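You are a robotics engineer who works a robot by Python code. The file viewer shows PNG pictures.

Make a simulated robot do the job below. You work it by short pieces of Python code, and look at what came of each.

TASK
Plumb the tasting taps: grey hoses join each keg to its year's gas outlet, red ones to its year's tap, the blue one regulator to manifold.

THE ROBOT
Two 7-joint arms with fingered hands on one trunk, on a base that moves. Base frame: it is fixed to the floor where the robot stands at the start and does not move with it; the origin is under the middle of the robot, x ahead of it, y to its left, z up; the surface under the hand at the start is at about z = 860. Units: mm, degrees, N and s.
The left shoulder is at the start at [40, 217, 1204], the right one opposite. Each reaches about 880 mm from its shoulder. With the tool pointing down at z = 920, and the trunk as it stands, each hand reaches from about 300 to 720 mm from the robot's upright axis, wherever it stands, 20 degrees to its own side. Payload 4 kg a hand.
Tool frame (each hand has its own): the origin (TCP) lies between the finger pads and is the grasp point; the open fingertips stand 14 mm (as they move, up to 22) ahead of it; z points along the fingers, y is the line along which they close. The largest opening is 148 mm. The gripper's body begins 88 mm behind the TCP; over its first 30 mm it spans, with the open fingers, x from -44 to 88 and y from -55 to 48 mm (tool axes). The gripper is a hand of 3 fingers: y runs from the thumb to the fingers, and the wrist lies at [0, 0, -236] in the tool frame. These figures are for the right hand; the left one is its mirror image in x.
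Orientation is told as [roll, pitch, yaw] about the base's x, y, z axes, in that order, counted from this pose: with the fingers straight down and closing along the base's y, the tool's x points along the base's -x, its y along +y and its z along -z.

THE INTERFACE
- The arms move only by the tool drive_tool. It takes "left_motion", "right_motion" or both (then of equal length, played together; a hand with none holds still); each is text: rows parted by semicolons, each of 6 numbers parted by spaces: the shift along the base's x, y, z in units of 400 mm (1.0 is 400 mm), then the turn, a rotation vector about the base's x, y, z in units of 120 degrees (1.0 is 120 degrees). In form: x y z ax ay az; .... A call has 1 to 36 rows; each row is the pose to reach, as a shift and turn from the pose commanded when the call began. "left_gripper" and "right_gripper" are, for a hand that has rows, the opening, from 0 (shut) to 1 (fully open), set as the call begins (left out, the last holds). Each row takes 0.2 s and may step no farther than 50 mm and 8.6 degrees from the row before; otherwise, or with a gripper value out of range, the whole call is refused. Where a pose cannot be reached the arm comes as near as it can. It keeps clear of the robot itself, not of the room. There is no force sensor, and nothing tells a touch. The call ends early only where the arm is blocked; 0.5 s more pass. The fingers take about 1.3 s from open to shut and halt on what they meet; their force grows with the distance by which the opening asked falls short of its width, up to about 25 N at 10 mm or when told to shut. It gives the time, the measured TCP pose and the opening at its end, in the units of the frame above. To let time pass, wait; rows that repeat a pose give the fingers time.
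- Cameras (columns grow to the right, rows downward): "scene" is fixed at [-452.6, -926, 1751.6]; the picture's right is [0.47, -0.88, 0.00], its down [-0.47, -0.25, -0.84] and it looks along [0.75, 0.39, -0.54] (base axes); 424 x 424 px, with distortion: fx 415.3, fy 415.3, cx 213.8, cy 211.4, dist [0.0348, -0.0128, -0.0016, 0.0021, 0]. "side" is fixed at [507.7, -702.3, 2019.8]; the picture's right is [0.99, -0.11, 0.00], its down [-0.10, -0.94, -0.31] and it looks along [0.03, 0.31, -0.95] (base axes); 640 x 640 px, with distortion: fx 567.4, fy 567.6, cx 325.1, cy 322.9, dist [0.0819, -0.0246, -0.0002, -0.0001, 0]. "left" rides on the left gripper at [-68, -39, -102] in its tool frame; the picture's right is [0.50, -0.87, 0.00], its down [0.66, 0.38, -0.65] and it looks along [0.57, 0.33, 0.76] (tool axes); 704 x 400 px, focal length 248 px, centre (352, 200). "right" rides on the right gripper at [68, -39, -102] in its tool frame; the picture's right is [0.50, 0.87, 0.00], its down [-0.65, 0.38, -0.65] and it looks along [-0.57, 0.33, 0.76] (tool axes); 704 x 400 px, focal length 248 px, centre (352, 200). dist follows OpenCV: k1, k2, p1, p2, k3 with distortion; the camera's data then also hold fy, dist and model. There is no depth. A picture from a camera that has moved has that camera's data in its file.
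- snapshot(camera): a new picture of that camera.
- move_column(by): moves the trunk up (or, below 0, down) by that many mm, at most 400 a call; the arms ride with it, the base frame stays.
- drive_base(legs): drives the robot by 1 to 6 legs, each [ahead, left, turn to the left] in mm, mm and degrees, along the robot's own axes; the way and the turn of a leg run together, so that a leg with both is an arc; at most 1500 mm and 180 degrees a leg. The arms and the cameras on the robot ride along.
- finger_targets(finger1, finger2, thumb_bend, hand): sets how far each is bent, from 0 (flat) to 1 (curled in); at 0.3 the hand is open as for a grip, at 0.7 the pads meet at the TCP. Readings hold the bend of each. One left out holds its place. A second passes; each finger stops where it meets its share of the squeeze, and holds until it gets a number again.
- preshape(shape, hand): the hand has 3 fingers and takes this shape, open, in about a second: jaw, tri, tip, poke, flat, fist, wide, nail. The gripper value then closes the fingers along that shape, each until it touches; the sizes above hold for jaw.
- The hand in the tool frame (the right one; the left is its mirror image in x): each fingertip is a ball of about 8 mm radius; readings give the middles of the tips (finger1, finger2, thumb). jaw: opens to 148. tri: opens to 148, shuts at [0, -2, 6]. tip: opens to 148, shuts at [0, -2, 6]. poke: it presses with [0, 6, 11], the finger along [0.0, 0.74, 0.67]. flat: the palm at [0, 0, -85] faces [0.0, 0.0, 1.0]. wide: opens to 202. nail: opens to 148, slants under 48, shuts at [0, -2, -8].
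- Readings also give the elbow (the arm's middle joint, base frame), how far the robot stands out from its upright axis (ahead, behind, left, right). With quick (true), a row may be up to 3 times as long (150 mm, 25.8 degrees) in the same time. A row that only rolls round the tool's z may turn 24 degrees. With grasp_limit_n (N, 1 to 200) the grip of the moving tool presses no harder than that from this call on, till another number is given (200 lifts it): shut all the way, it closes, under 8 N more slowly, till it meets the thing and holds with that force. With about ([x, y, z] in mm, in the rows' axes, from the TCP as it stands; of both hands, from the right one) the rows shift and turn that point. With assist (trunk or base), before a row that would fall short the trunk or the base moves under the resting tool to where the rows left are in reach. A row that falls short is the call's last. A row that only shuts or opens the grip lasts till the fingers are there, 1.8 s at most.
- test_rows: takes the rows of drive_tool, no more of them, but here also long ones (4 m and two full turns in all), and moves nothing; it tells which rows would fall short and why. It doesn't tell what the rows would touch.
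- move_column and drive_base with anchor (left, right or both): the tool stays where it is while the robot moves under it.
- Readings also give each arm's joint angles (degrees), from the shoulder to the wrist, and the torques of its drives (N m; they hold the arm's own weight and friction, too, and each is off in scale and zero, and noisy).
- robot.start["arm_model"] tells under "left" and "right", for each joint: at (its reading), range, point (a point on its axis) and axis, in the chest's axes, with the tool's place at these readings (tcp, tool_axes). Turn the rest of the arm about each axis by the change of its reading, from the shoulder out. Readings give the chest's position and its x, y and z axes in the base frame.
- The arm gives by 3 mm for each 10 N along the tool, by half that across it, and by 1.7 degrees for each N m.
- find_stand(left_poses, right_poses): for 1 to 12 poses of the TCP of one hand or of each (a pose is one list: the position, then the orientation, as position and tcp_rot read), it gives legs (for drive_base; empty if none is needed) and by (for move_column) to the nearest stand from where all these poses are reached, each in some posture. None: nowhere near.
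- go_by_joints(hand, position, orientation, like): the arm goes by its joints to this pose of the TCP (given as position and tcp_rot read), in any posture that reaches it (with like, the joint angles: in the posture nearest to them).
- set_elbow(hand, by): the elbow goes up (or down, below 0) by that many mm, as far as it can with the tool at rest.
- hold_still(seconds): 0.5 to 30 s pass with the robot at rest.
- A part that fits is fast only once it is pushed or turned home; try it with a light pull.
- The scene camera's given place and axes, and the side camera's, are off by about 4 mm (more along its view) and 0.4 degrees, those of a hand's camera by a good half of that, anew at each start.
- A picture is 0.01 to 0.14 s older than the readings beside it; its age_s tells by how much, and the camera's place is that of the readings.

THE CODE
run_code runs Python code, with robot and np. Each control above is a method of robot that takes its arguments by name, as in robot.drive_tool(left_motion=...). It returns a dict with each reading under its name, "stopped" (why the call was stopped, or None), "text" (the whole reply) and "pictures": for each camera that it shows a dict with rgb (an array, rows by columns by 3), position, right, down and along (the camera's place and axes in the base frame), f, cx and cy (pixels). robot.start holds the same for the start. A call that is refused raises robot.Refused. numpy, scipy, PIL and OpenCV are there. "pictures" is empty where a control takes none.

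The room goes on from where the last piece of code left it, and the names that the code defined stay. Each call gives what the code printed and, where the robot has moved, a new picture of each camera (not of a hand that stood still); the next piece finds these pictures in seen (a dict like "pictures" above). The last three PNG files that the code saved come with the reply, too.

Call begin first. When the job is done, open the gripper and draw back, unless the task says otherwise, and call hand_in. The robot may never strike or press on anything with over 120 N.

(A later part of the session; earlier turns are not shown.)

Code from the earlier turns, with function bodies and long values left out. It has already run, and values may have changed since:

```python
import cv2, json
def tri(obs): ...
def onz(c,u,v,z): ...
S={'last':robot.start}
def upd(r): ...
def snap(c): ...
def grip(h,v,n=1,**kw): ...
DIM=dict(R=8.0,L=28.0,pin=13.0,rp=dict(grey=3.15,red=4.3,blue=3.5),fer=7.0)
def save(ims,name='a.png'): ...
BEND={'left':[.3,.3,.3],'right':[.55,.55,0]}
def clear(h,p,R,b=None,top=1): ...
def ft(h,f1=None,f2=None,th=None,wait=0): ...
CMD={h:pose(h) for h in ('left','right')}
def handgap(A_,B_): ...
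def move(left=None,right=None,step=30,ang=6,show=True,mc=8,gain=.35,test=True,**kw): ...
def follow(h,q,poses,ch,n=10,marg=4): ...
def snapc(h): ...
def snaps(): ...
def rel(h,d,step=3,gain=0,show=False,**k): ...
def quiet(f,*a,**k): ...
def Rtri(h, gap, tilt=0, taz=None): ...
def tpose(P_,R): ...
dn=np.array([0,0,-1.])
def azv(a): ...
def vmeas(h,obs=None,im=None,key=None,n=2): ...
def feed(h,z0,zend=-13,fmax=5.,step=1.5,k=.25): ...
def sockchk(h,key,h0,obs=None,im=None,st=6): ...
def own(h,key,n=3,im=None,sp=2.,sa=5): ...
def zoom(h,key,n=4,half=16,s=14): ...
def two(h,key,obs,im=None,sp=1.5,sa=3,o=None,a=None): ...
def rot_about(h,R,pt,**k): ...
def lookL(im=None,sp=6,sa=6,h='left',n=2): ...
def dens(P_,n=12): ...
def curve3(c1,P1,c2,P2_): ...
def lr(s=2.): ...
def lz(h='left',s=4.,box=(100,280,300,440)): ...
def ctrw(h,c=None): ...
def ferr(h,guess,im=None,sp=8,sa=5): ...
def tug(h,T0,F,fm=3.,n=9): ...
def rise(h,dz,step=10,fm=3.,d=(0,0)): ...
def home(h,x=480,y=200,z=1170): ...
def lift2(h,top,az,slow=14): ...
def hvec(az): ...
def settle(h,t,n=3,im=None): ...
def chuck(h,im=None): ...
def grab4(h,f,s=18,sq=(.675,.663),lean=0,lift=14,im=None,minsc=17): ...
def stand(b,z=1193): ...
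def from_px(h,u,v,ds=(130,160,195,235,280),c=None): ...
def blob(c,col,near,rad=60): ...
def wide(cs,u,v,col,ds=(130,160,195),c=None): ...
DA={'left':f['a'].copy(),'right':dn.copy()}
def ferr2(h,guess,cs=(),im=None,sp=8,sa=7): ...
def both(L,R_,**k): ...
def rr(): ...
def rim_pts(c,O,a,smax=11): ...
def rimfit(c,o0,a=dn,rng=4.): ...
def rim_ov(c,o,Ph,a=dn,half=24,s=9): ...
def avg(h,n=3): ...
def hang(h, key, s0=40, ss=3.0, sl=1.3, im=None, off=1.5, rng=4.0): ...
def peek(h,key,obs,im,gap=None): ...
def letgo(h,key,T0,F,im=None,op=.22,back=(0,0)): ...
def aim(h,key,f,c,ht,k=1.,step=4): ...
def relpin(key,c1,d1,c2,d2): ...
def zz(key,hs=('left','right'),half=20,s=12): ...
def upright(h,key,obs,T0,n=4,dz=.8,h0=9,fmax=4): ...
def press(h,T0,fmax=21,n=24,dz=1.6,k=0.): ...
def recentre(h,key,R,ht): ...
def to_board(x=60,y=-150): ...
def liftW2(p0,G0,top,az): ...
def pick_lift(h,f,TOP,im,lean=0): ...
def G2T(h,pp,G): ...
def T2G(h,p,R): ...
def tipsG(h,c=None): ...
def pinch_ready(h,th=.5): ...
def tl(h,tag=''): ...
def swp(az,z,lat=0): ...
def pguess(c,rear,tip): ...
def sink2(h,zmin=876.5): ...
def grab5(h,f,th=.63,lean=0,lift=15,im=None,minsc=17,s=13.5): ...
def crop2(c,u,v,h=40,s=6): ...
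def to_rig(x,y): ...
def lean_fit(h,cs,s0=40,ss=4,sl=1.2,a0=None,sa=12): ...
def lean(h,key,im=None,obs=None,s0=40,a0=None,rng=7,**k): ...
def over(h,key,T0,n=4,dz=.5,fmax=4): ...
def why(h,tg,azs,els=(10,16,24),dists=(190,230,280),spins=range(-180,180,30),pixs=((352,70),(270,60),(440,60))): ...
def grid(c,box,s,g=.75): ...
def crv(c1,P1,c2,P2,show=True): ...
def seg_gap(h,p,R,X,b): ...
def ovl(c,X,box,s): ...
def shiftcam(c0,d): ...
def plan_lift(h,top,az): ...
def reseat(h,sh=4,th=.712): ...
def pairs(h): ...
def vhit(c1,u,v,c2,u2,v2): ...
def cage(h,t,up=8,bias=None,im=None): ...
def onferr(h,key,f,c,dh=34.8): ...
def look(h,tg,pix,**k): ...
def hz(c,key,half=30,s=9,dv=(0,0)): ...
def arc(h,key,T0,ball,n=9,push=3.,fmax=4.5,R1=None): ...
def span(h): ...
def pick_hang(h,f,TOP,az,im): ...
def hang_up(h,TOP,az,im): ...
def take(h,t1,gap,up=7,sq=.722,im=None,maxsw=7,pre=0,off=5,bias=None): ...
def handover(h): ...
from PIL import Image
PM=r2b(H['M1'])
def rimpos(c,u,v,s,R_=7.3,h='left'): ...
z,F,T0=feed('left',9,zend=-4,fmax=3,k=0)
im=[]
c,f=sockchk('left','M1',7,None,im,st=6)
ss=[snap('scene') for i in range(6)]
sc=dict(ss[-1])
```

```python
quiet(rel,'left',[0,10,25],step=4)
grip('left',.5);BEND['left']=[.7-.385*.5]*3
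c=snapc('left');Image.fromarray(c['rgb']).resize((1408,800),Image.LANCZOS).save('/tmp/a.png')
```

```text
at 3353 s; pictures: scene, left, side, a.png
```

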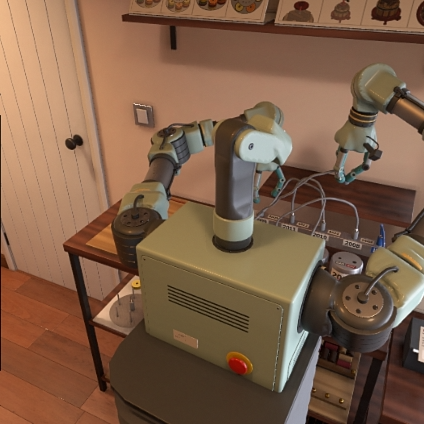

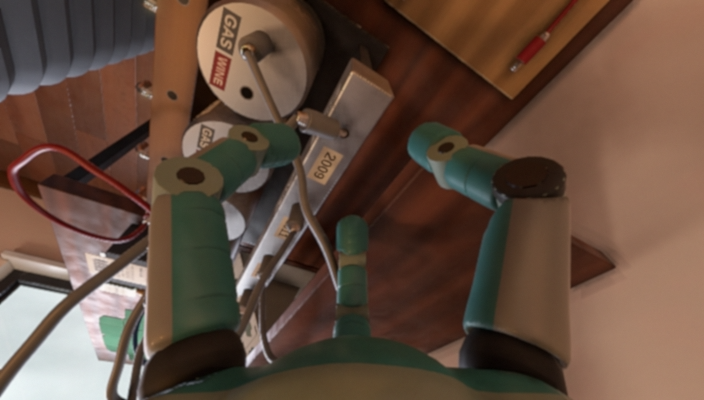

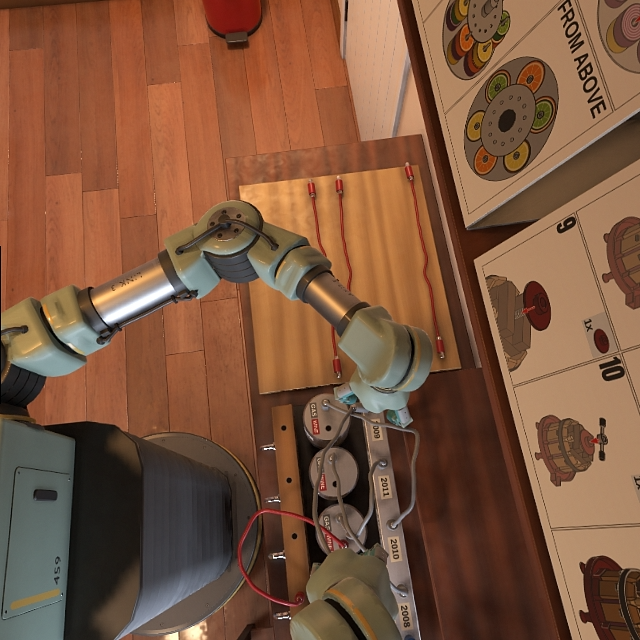

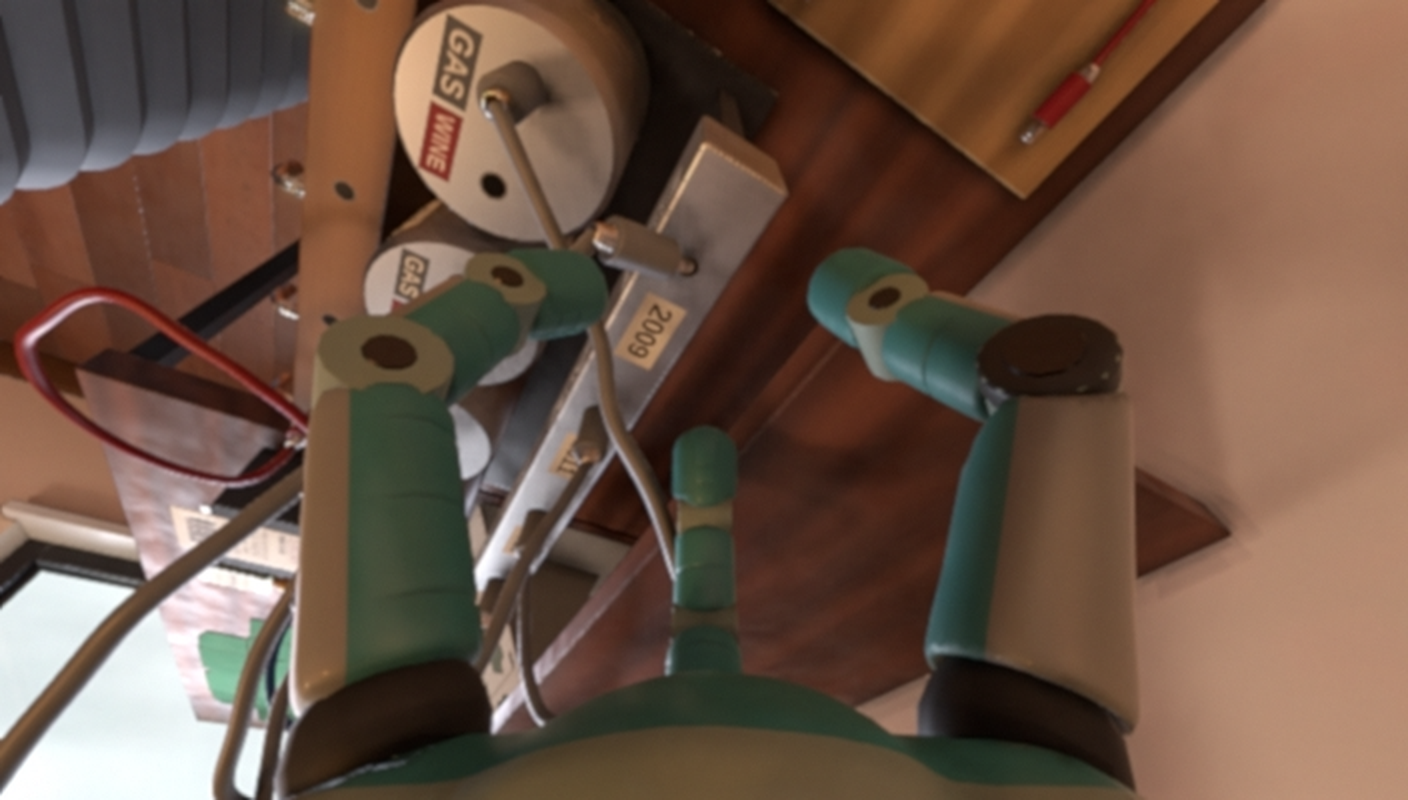

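```python
move(left=tpose(PM+[-15,85,85],Rtri('left',-110,32)),step=8,ang=4,show=False)
c=avg('left');Image.fromarray(c['rgb']).resize((1408,800),Image.LANCZOS).save('/tmp/a.png')
ss=[snap('scene') for i in range(4)];sc=dict(ss[-1]);sc['rgb']=np.mean([s['rgb'] for s in ss],0).astype(np.uint8)
cs=snaps()
save([grid(sc,(150,240,245,365),7,g=.8),grid(cs,(380,560,300,430),4,g=.8)],'/tmp/b.png')
```

```text
at 3358 s; pictures: scene, left, side, a.png, b.png
```

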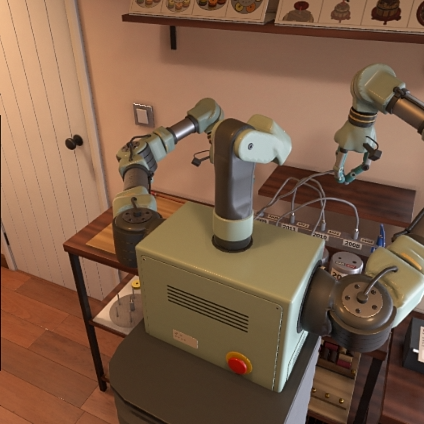

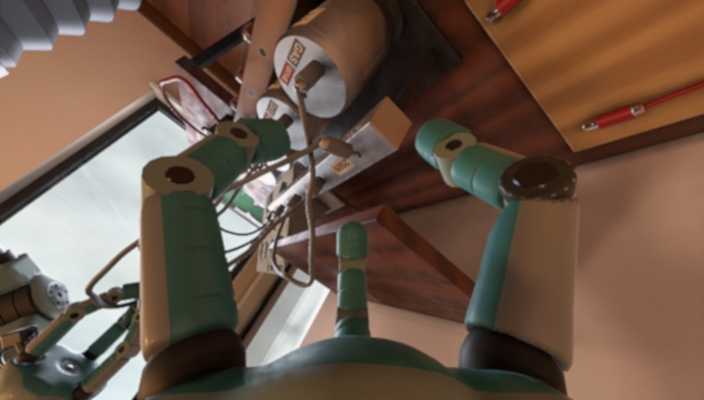

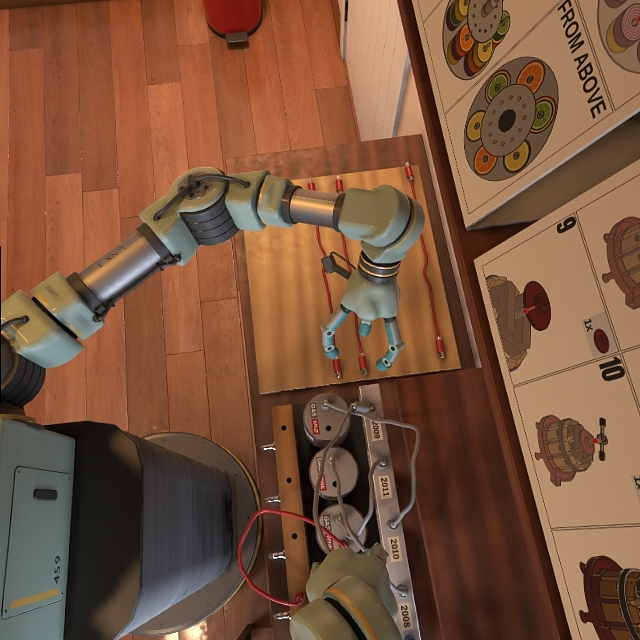

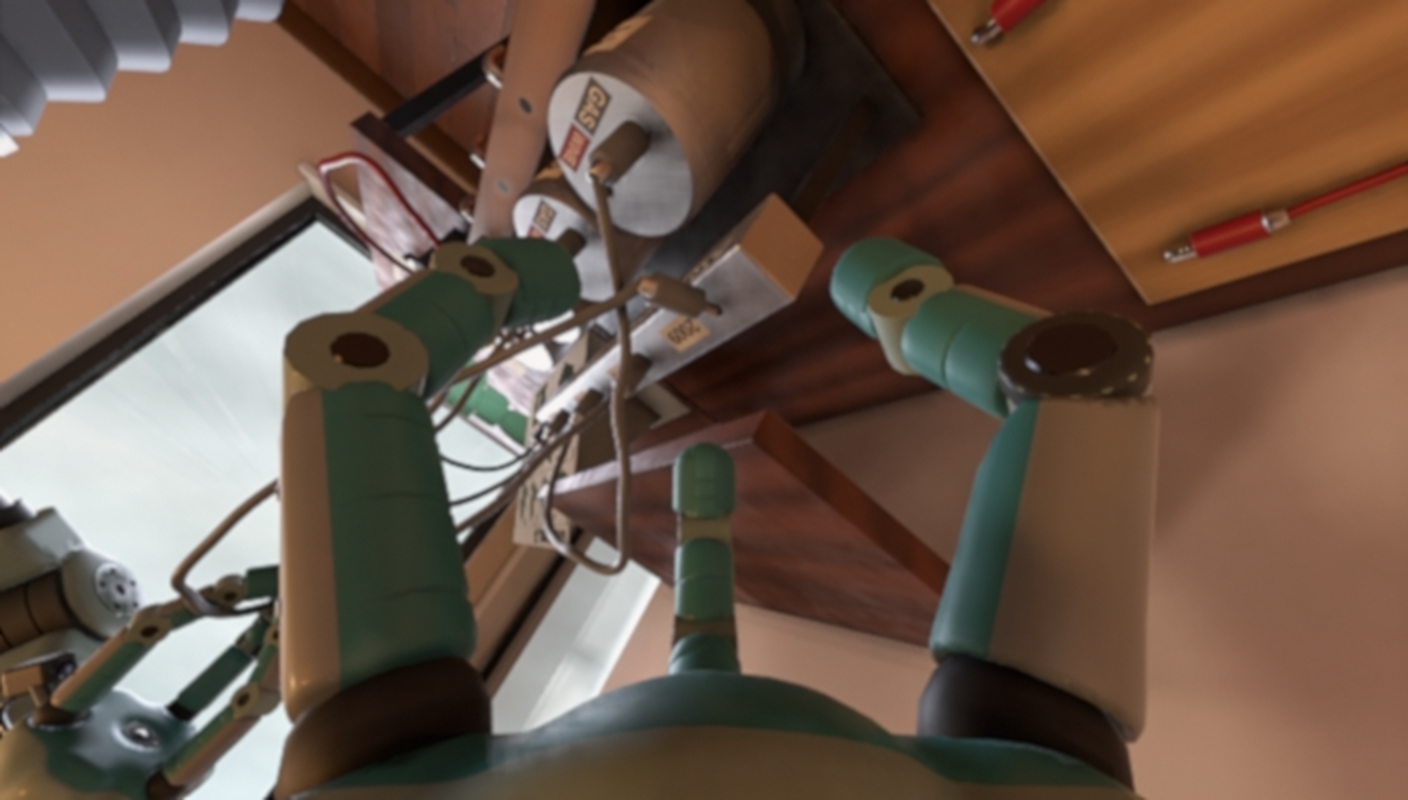

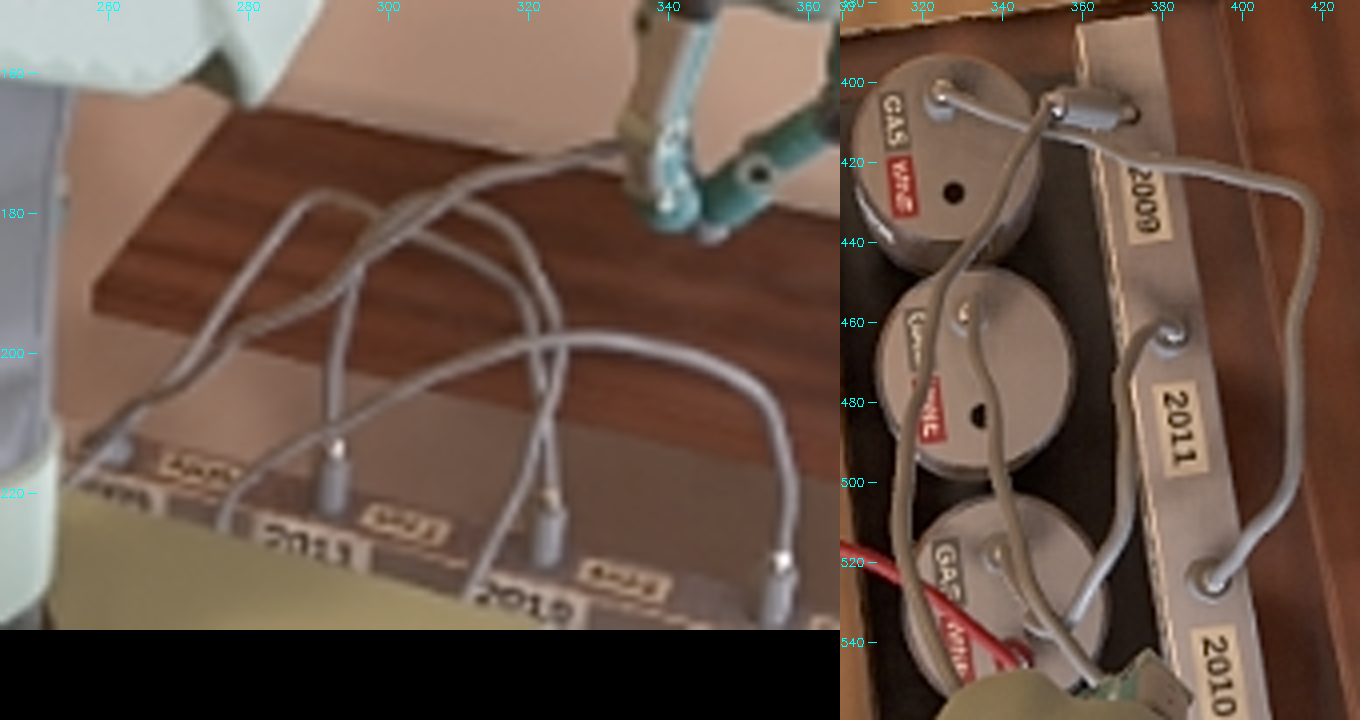

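```python
PF=PM+[0,0,35]
def crane(r,el,az,tilt,gap=None):
    d=np.array([np.cos(np.radians(el))*np.cos(np.radians(az)),np.cos(np.radians(el))*np.sin(np.radians(az)),np.sin(np.radians(el))])
    return tpose(PF+d*r,Rtri('right',az+180 if gap is None else gap,tilt))
v=ctrw('right')-PF;print(np.linalg.norm(v),np.degrees(np.arcsin(v[2]/np.linalg.norm(v))),np.degrees(np.arctan2(v[1],v[0])))
W=[crane(320,48,-104,25,92),crane(330,58,-102,42,88),crane(340,68,-100,58,85),crane(355,75,-100,68,82)]
for w in W: print(w[0],clear('right',*w),handgap(CMD['left'],w))
print(follow('right',S['last']['right_joint angles'],W,None))
im=[]
for w in W[:2]:
    move(right=w,step=8,ang=3,show=False);c=snapc('left');im.append(grid(c,(100,240,250,400),4,g=.7));print(pairs('right'))
save(im,'/tmp/a.png')
```

```text
308.93992276059487 37.87167716618781 -106.34440792128308
[ 551.84 -749.94 1311.64] (26.8, 'upper', 'wrist') 289.3569693294054
[ 567.05 -714.71 1352.72] (21.2, 'upper', 'wrist') 278.3431691637935
[ 580.99 -670.14 1386.82] (24.0, 'upper', 'wrist') 261.55993255874637
[ 586.82 -635.63 1413.55] (34.6, 'upper', 'wrist') 244.7966147741929
(array([ 97.64,  21.44, -52.67,  77.88, 135.31, -78.29,   2.55]), np.float64(0.0035195884921114472))
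[15.9, 16.1, 17.3]
[15.9, 16.1, 17.3]
at 3363 s; pictures: scene, right, side, a.png
```

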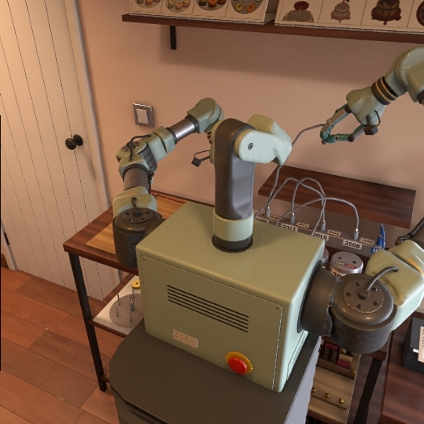

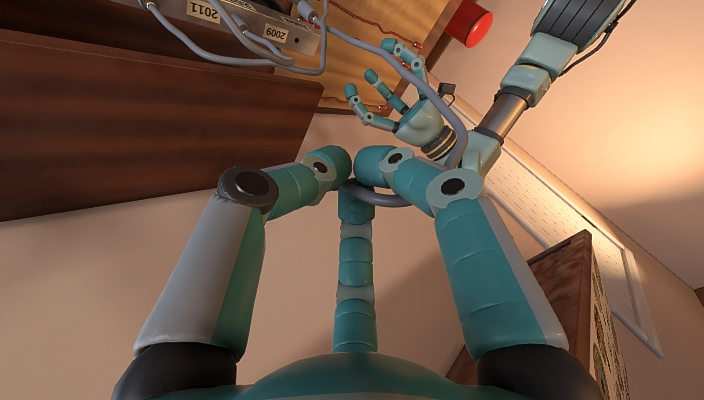

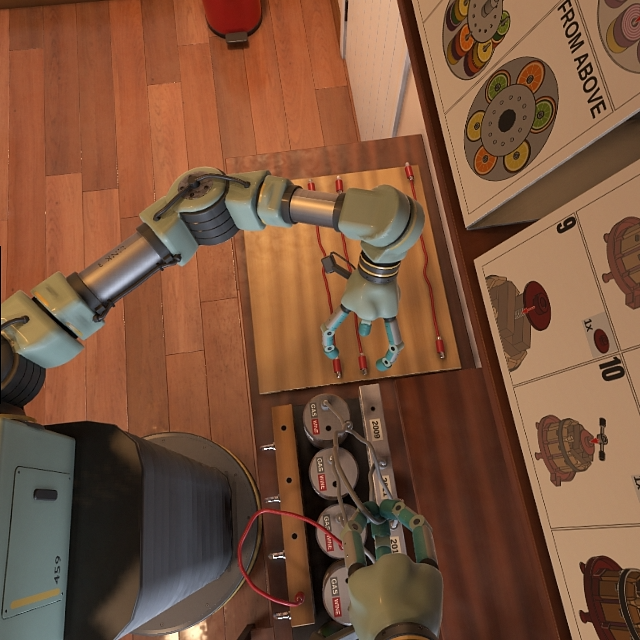

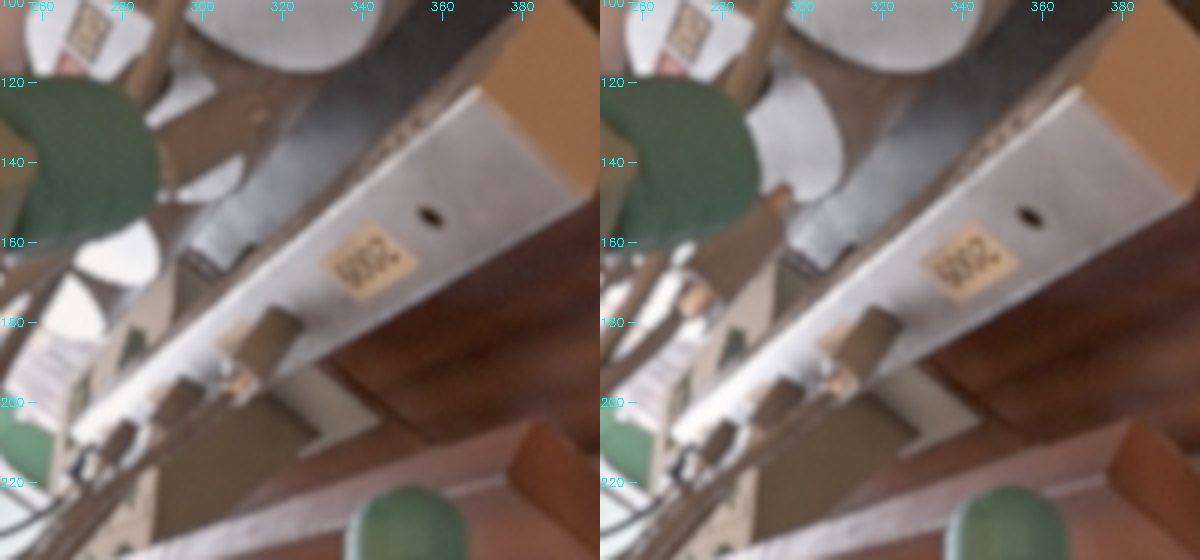

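```python
im=[]
for w in [crane(345,70,-100,58,85),crane(365,80,-100,68,82)]:
    move(right=w,step=8,ang=3,show=False);c=snapc('left');im.append(grid(c,(100,300,220,420),3,g=.7));print(pairs('right'))
save(im,'/tmp/a.png')
ss=[snap('scene') for i in range(4)];sc=dict(ss[-1]);sc['rgb']=np.mean([s['rgb'] for s in ss],0).astype(np.uint8)
cs=snaps()
save([grid(sc,(70,240,245,365),5,g=.8),grid(cs,(380,560,300,430),4,g=.8)],'/tmp/b.png')
```

```text
[15.9, 15.0, 16.8]
[15.3, 14.7, 17.3]
at 3368 s; pictures: scene, right, side, a.png, b.png
```

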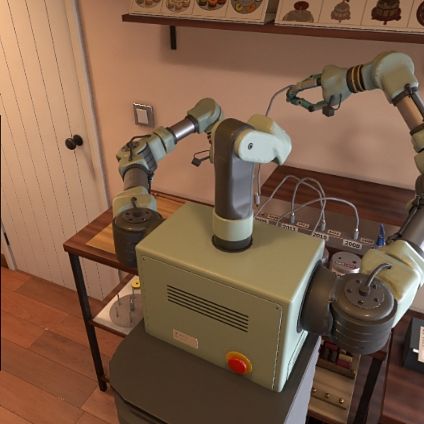

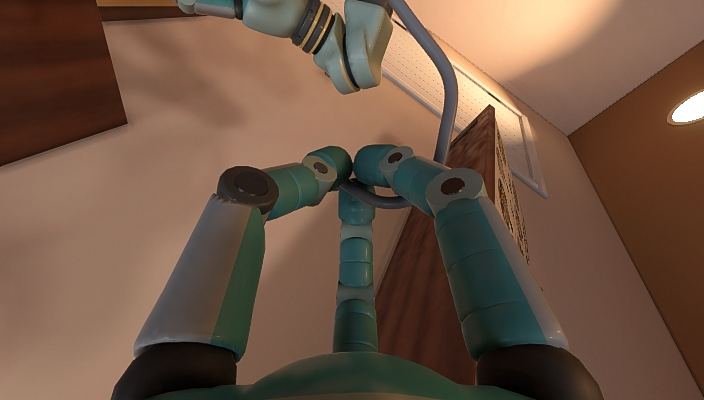

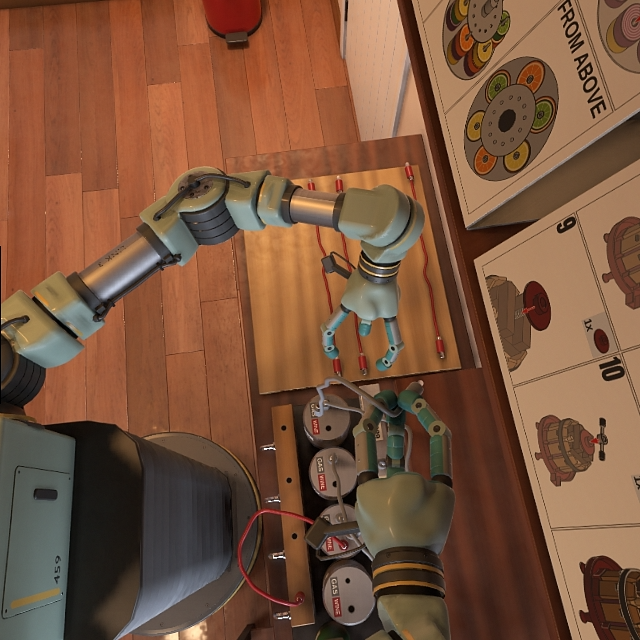

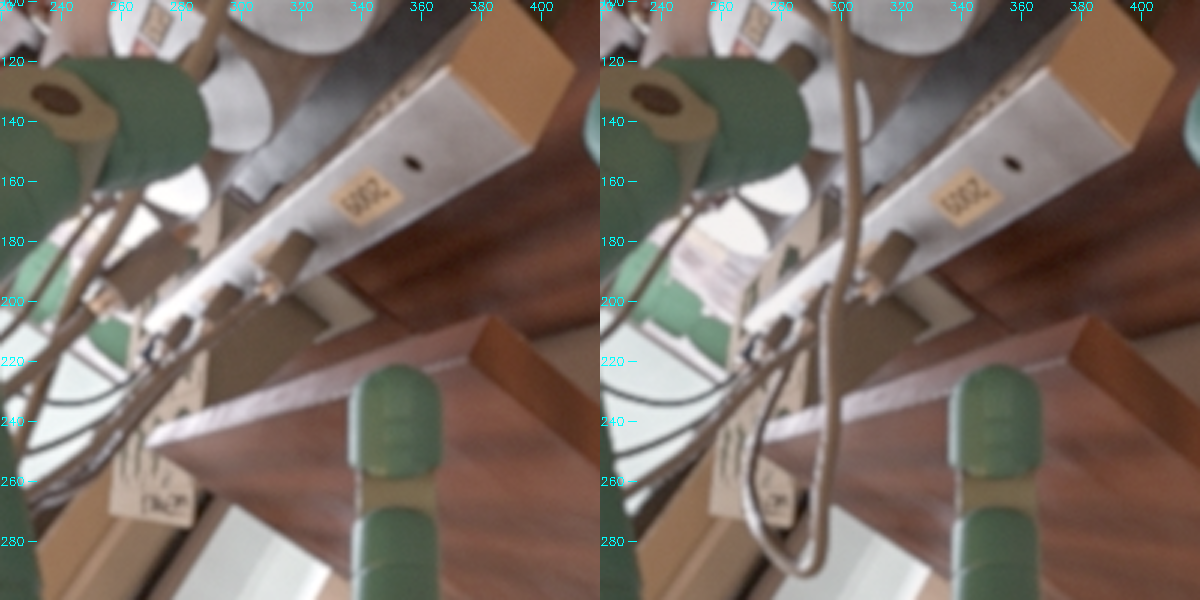

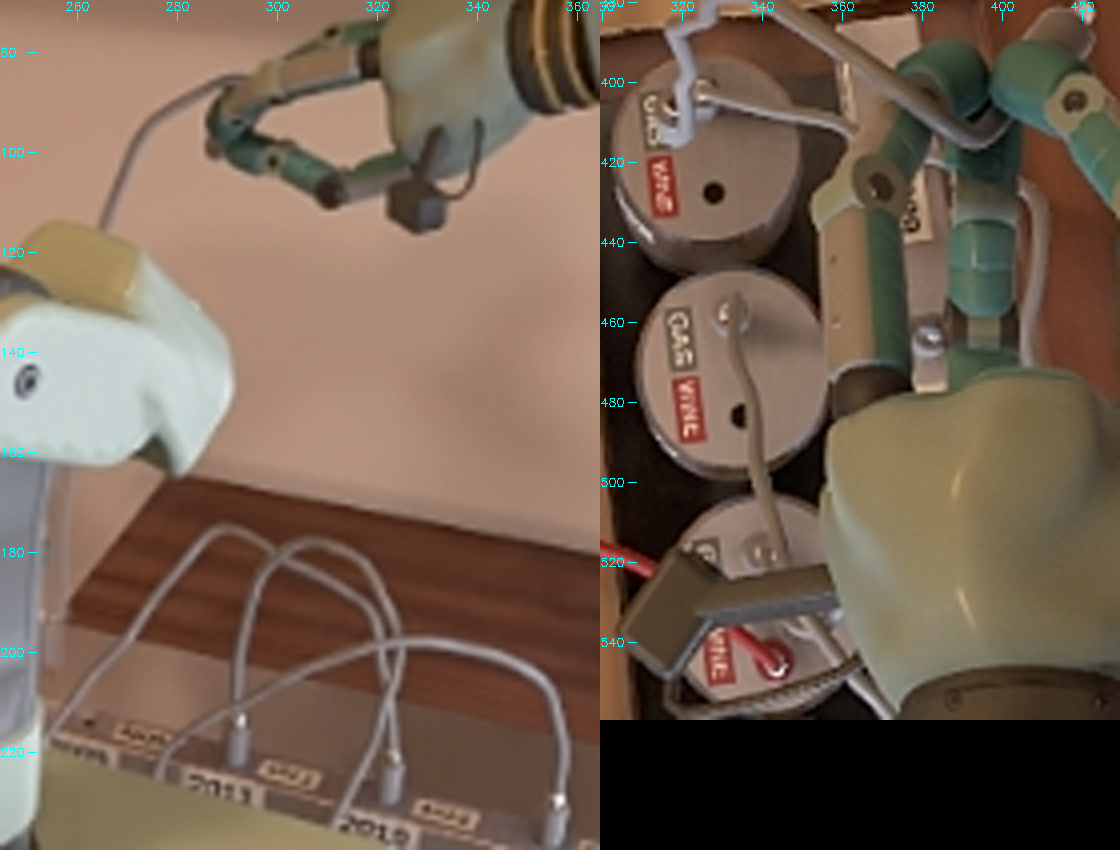

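```python
move(left=tpose([545,-465,1150],Rtri('left',-95,32)),step=8,ang=4,show=False)
upd(robot.hold_still(seconds=4))
im=[]
for i in range(4):
    c=snapc('left');im.append(cv2.resize(c['rgb'][60:300,230:470],None,fx=1.5,fy=1.5));upd(robot.hold_still(seconds=.5))
save(im,'/tmp/a.png')
```

```text
at 3380 s; pictures: scene, left, side, a.png
```

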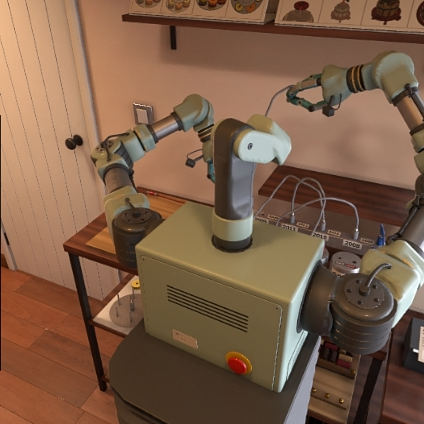

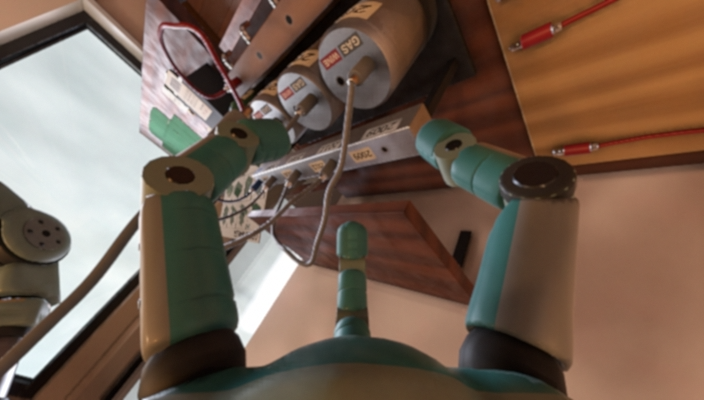

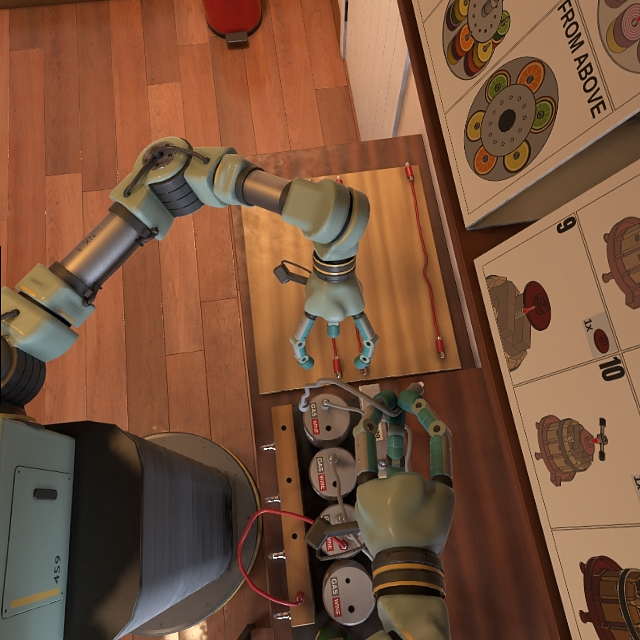

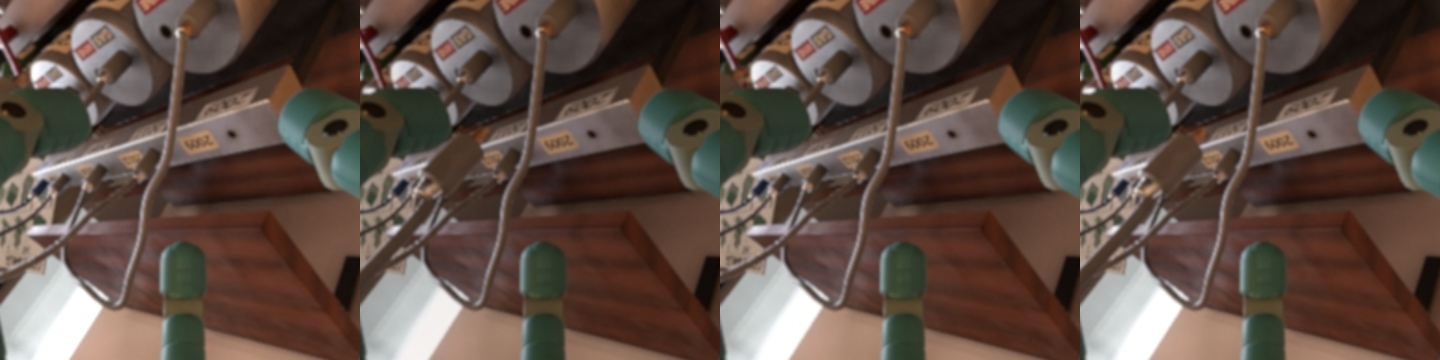

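```python
import time
move(left=tpose([522,-470,1150],Rtri('left',-95,32)),step=8,ang=4,show=False)
t0=time.time();upd(robot.hold_still(seconds=30));print(time.time()-t0)
im=[]
for i in range(4):
    c=snapc('left');im.append(cv2.resize(c['rgb'][60:300,230:470],None,fx=1.5,fy=1.5));upd(robot.hold_still(seconds=.75))
save(im,'/tmp/a.png')
```

```text
49.325716972351074
at 3418 s; pictures: scene, left, side, a.png
```

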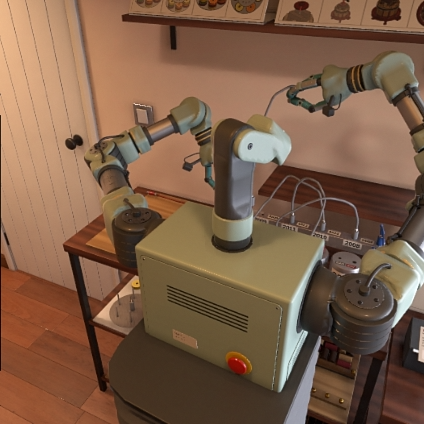

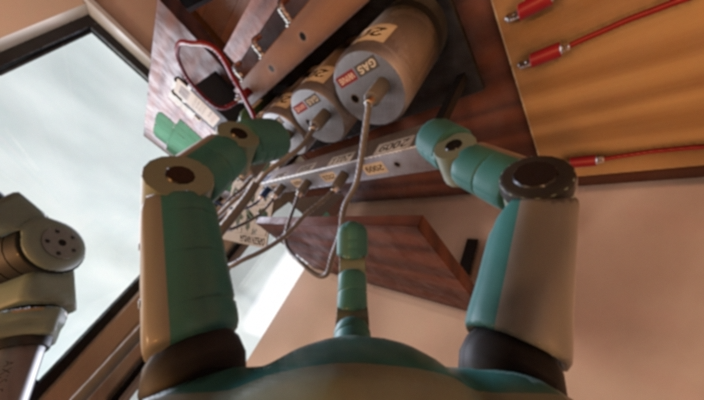

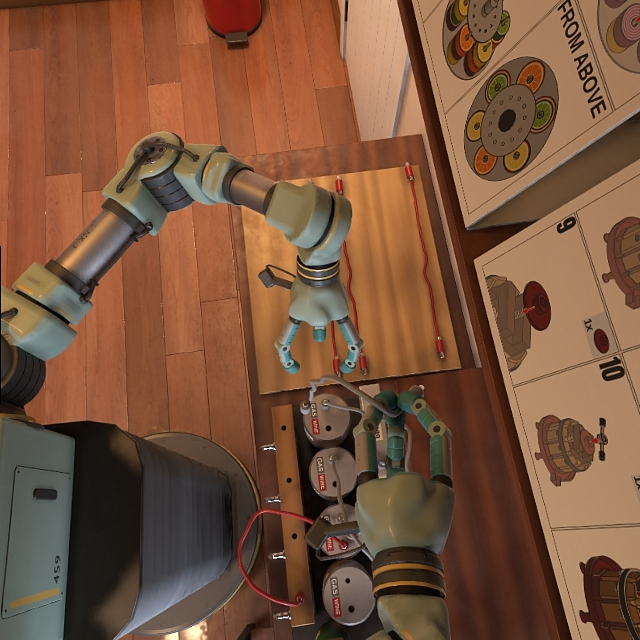

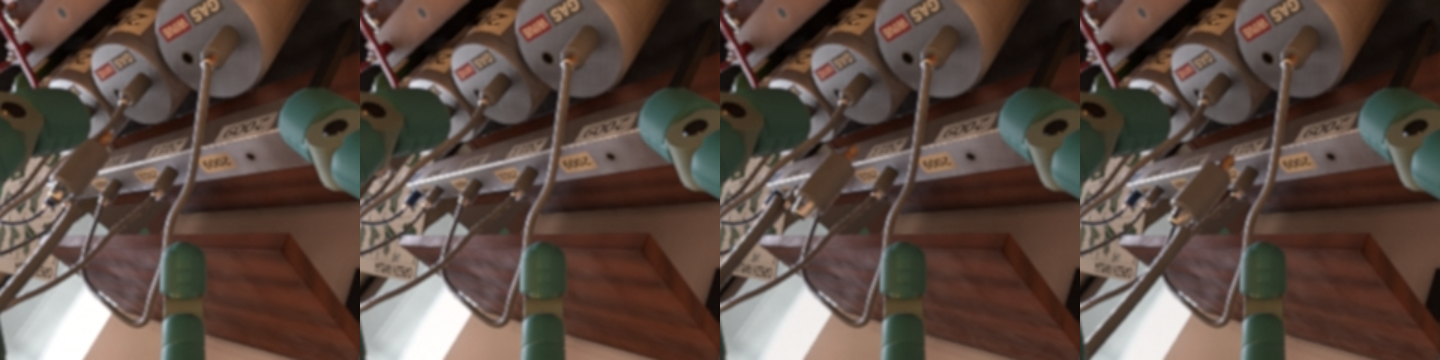

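```python
im=[];im2=[];CS=[]
for i in range(5):
    upd(robot.hold_still(seconds=.65));c=snapc('left');s_=snaps();CS.append((c,s_));im.append(grid(c,(130,240,220,340),2,g=.7));im2.append(grid(s_,(375,430,285,345),4,g=.8))
a=np.hstack(im);b=np.hstack(im2);Image.fromarray(np.vstack([a,b[:,:a.shape[1]]])).save('/tmp/a.png')
print(tri([(c,275,190),(s_,311,408)]))
```

```text
(array([ 509.39, -547.14, 1155.15]), array([8.42, 8.42]))
at 3425 s; pictures: scene, side, a.png
```

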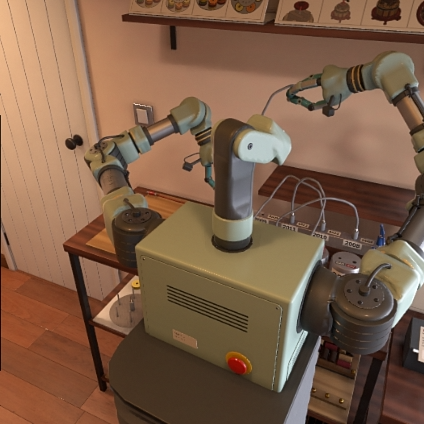

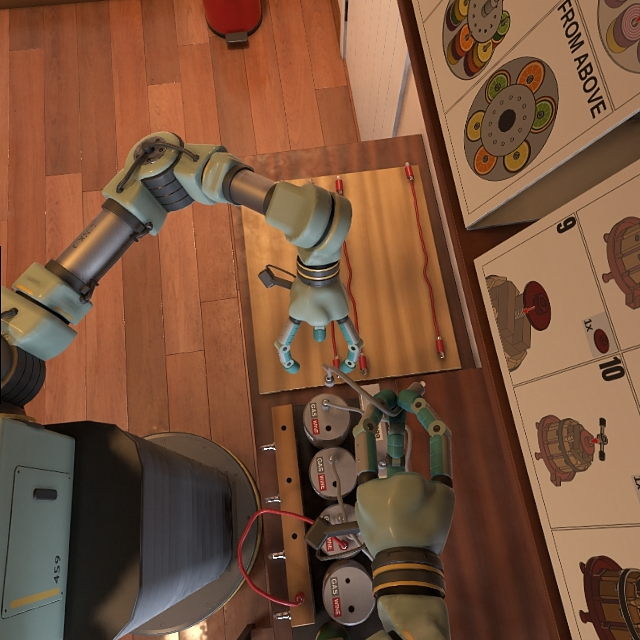

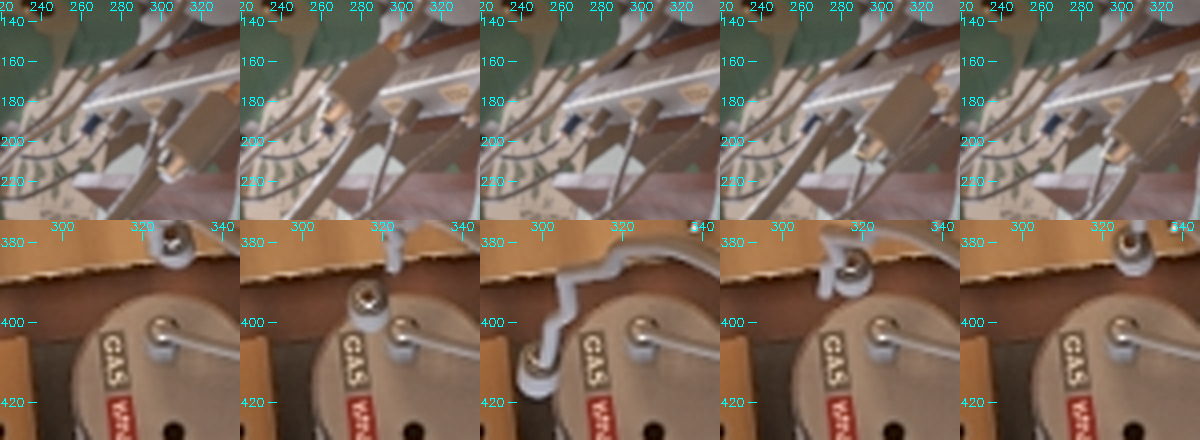

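```python
for (c,s_),a,b in zip([CS[0],CS[1],CS[3],CS[4]],[(306,212),(267,183),(294,204),(296,206)],[(327,379),(316,394),(317,386),(327,380)]):
    print(tri([(c,*a),(s_,*b)]))
print(onz(s_,299,411,1150),onz(s_,313,395,1150))
```

```text
(array([ 530.65, -509.17, 1165.21]), array([0.56, 0.56]))
(array([ 508.45, -530.72, 1160.83]), array([2.68, 2.68]))
(array([ 518.62, -516.53, 1164.34]), array([5.25, 5.25]))
(array([ 527.4 , -512.17, 1165.67]), array([2.77, 2.77]))
[ 482.51 -551.44 1150.  ] [ 506.29 -528.95 1150.  ]
at 3425 s; pictures: none, as the robot has not moved
```

```python
tm=np.array([507.,-531,1163]);gp_=-118;RL=Rtri('left',gp_,32)
move(left=tpose(tm+[0,0,-2]-hvec(gp_)*60,RL),step=10,ang=5,show=False)
ft('left',.69,.69,.69)
move(left=tpose(tm+[0,0,-2]-hvec(gp_)*2,RL),step=4,ang=5,show=False)
upd(robot.hold_still(seconds=3))
im=[lz('left',3,box=(100,280,260,440))]
upd(robot.hold_still(seconds=.6))
im.append(lz('left',3,box=(100,280,260,440)))
im.append(grid(snaps(),(350,430,280,350),6,g=.8))
save(im,'/tmp/a.png')
```

```text
Traceback (most recent call last):
  File "code456", line 2, in <module>
    move(left=tpose(tm+[0,0,-2]-hvec(gp_)*60,RL),step=10,ang=5,show=False)
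    ~~~~^^^^^^^^^^^^^^^^^^^^^^^^^^^^^^^^^^^^^^^^^^^^^^^^^^^^^^^^^^^^^^^^^^
  File "code16", line 79, in move
    if 'short' in t and 'no row' not in t.lower() and 'none' not in t.lower(): raise RuntimeError(t[:900])
                                                                               ^^^^^^^^^^^^^^^^^^^^^^^^^^^
RuntimeError: left hand would fall short: row 5 (row 5: joint 5 at its end (1 is at the shoulder); short by 4.0 mm and 4.0 degrees; another posture of the arm reaches the last pose; with assist the robot looks for a place from which the rows are in reach)
left fingertips at the last pose, as now bent (base frame): [[493.0, -477.0, 1173.0], [561.0, -512.0, 1173.0], [554.0, -444.0, 1138.0]]
at 3429 s; pictures: scene, side
```

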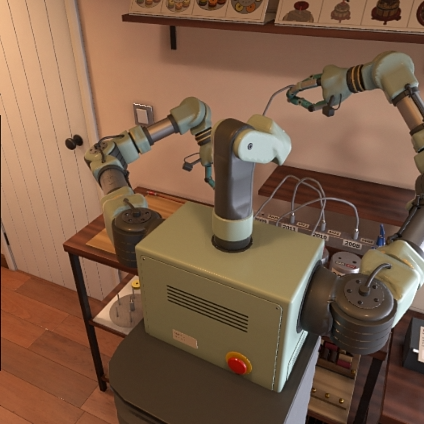

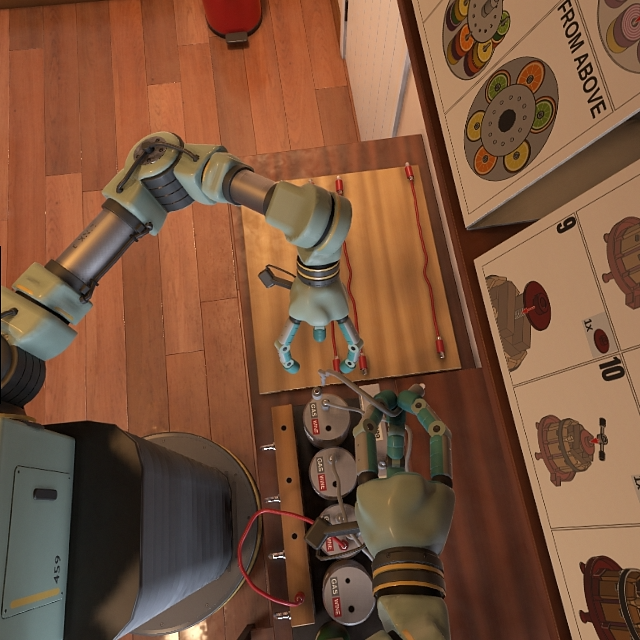

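```python
gp_=-102;RL=Rtri('left',gp_,30)
move(left=tpose(tm+[0,0,-2]-hvec(gp_)*62,RL),step=10,ang=5,show=False)
ft('left',.69,.69,.69)
move(left=tpose(tm+[0,0,-2]-hvec(gp_)*2,RL),step=4,ang=5,show=False)
upd(robot.hold_still(seconds=3))
im=[lz('left',2.5,box=(100,280,260,440))]
upd(robot.hold_still(seconds=.6))
im.append(lz('left',2.5,box=(100,280,260,440)))
im.append(grid(snaps(),(350,430,280,350),6,g=.8))
save(im,'/tmp/a.png');print(S['last']['left_joint angles'])
```

```text
[[-8, 5, 6], [9, 5, 6], [0, -10, 6]]
[[-8, 5, 6], [9, 5, 6], [0, -10, 6]]
[92.7, 47.8, -71.8, 98.8, 152.2, -108.5, -10.7]
at 3442 s; pictures: scene, left, side, a.png
```

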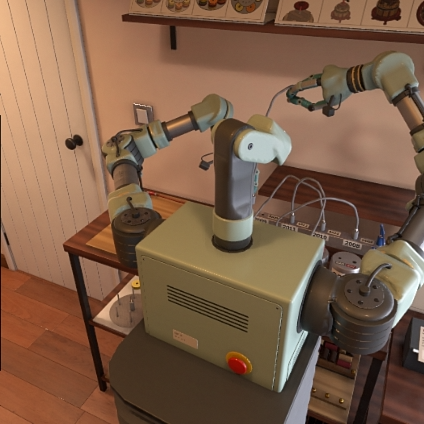

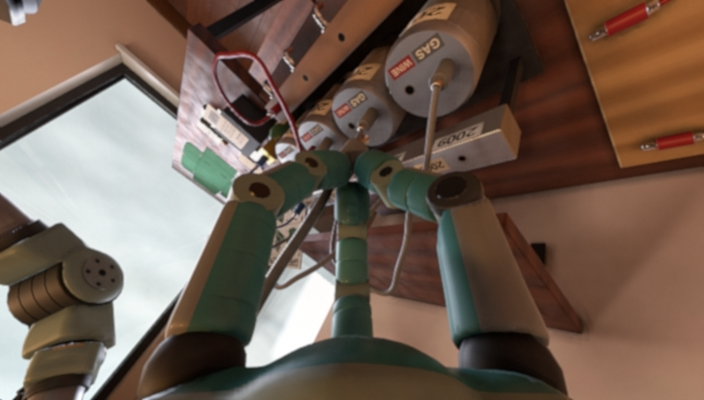

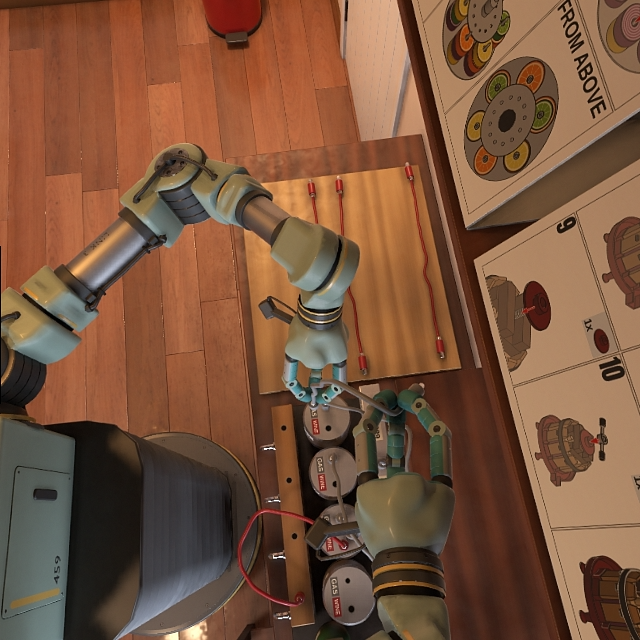

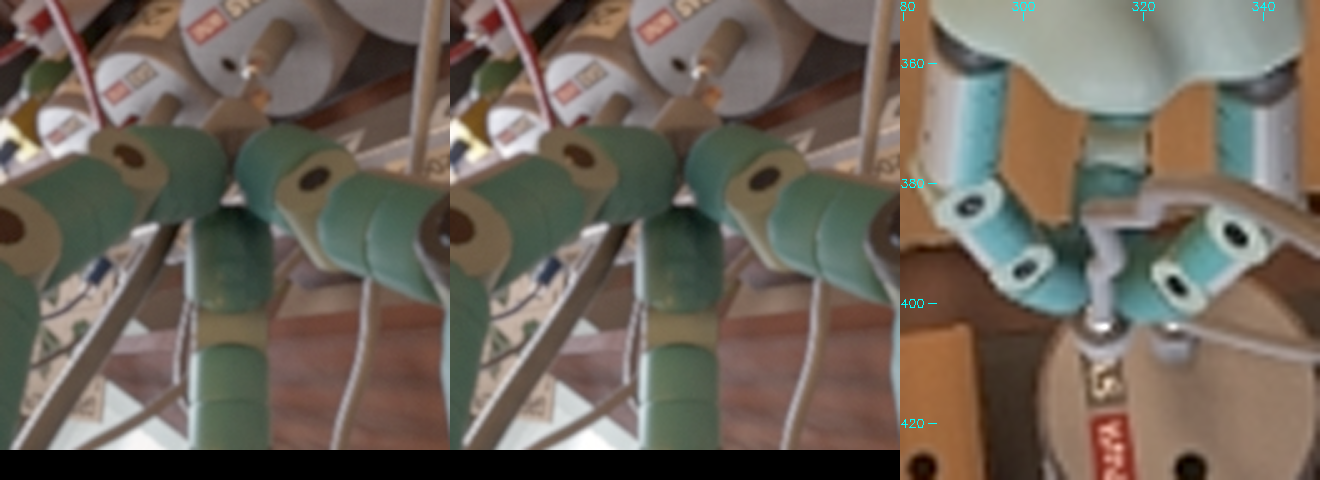

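```python
quiet(rel,'left',-hvec(gp_)*24,step=.9)
grip('left',.5);BEND['left']=[.51]*3
im=[];DA['left']=dn.copy()
t1,f,c=ferr2('left',tm+[0,0,3],cs=[snaps()],sp=6,im=im)
t1,sw=settle('left',t1,4,im);print(t1,sw)
save(im,'/tmp/a.png')
```

```text
top [ 513.6 -527.7 1169.9] tool [ 4.6 24.  10.2] a [ 0.01  0.19 -0.98] sc 24 t 3449.9
  top [ 506.4 -523.2 1170.7] tool [-3.4 21.8  8.1] a [ 0.25  0.05 -0.97] sc 18 t 3449.9
  top [ 503.8 -520.4 1170.9] tool [-6.5 20.1  6.9] a [ 0.33 -0.   -0.94] sc 20 t 3455.5
  top [ 504.5 -519.4 1169.7] tool [-6.  18.4  7.3] a [ 0.22 -0.2  -0.95] sc 18 t 3458.2
  top [ 504.3 -522.1 1169.9] tool [-5.7 20.9  8.5] a [ 0.32 -0.01 -0.95] sc 18 t 3460.6
[ 504.74 -521.28 1170.27] [2.64 3.79 1.19]
at 3461 s; pictures: scene, left, side, a.png
```

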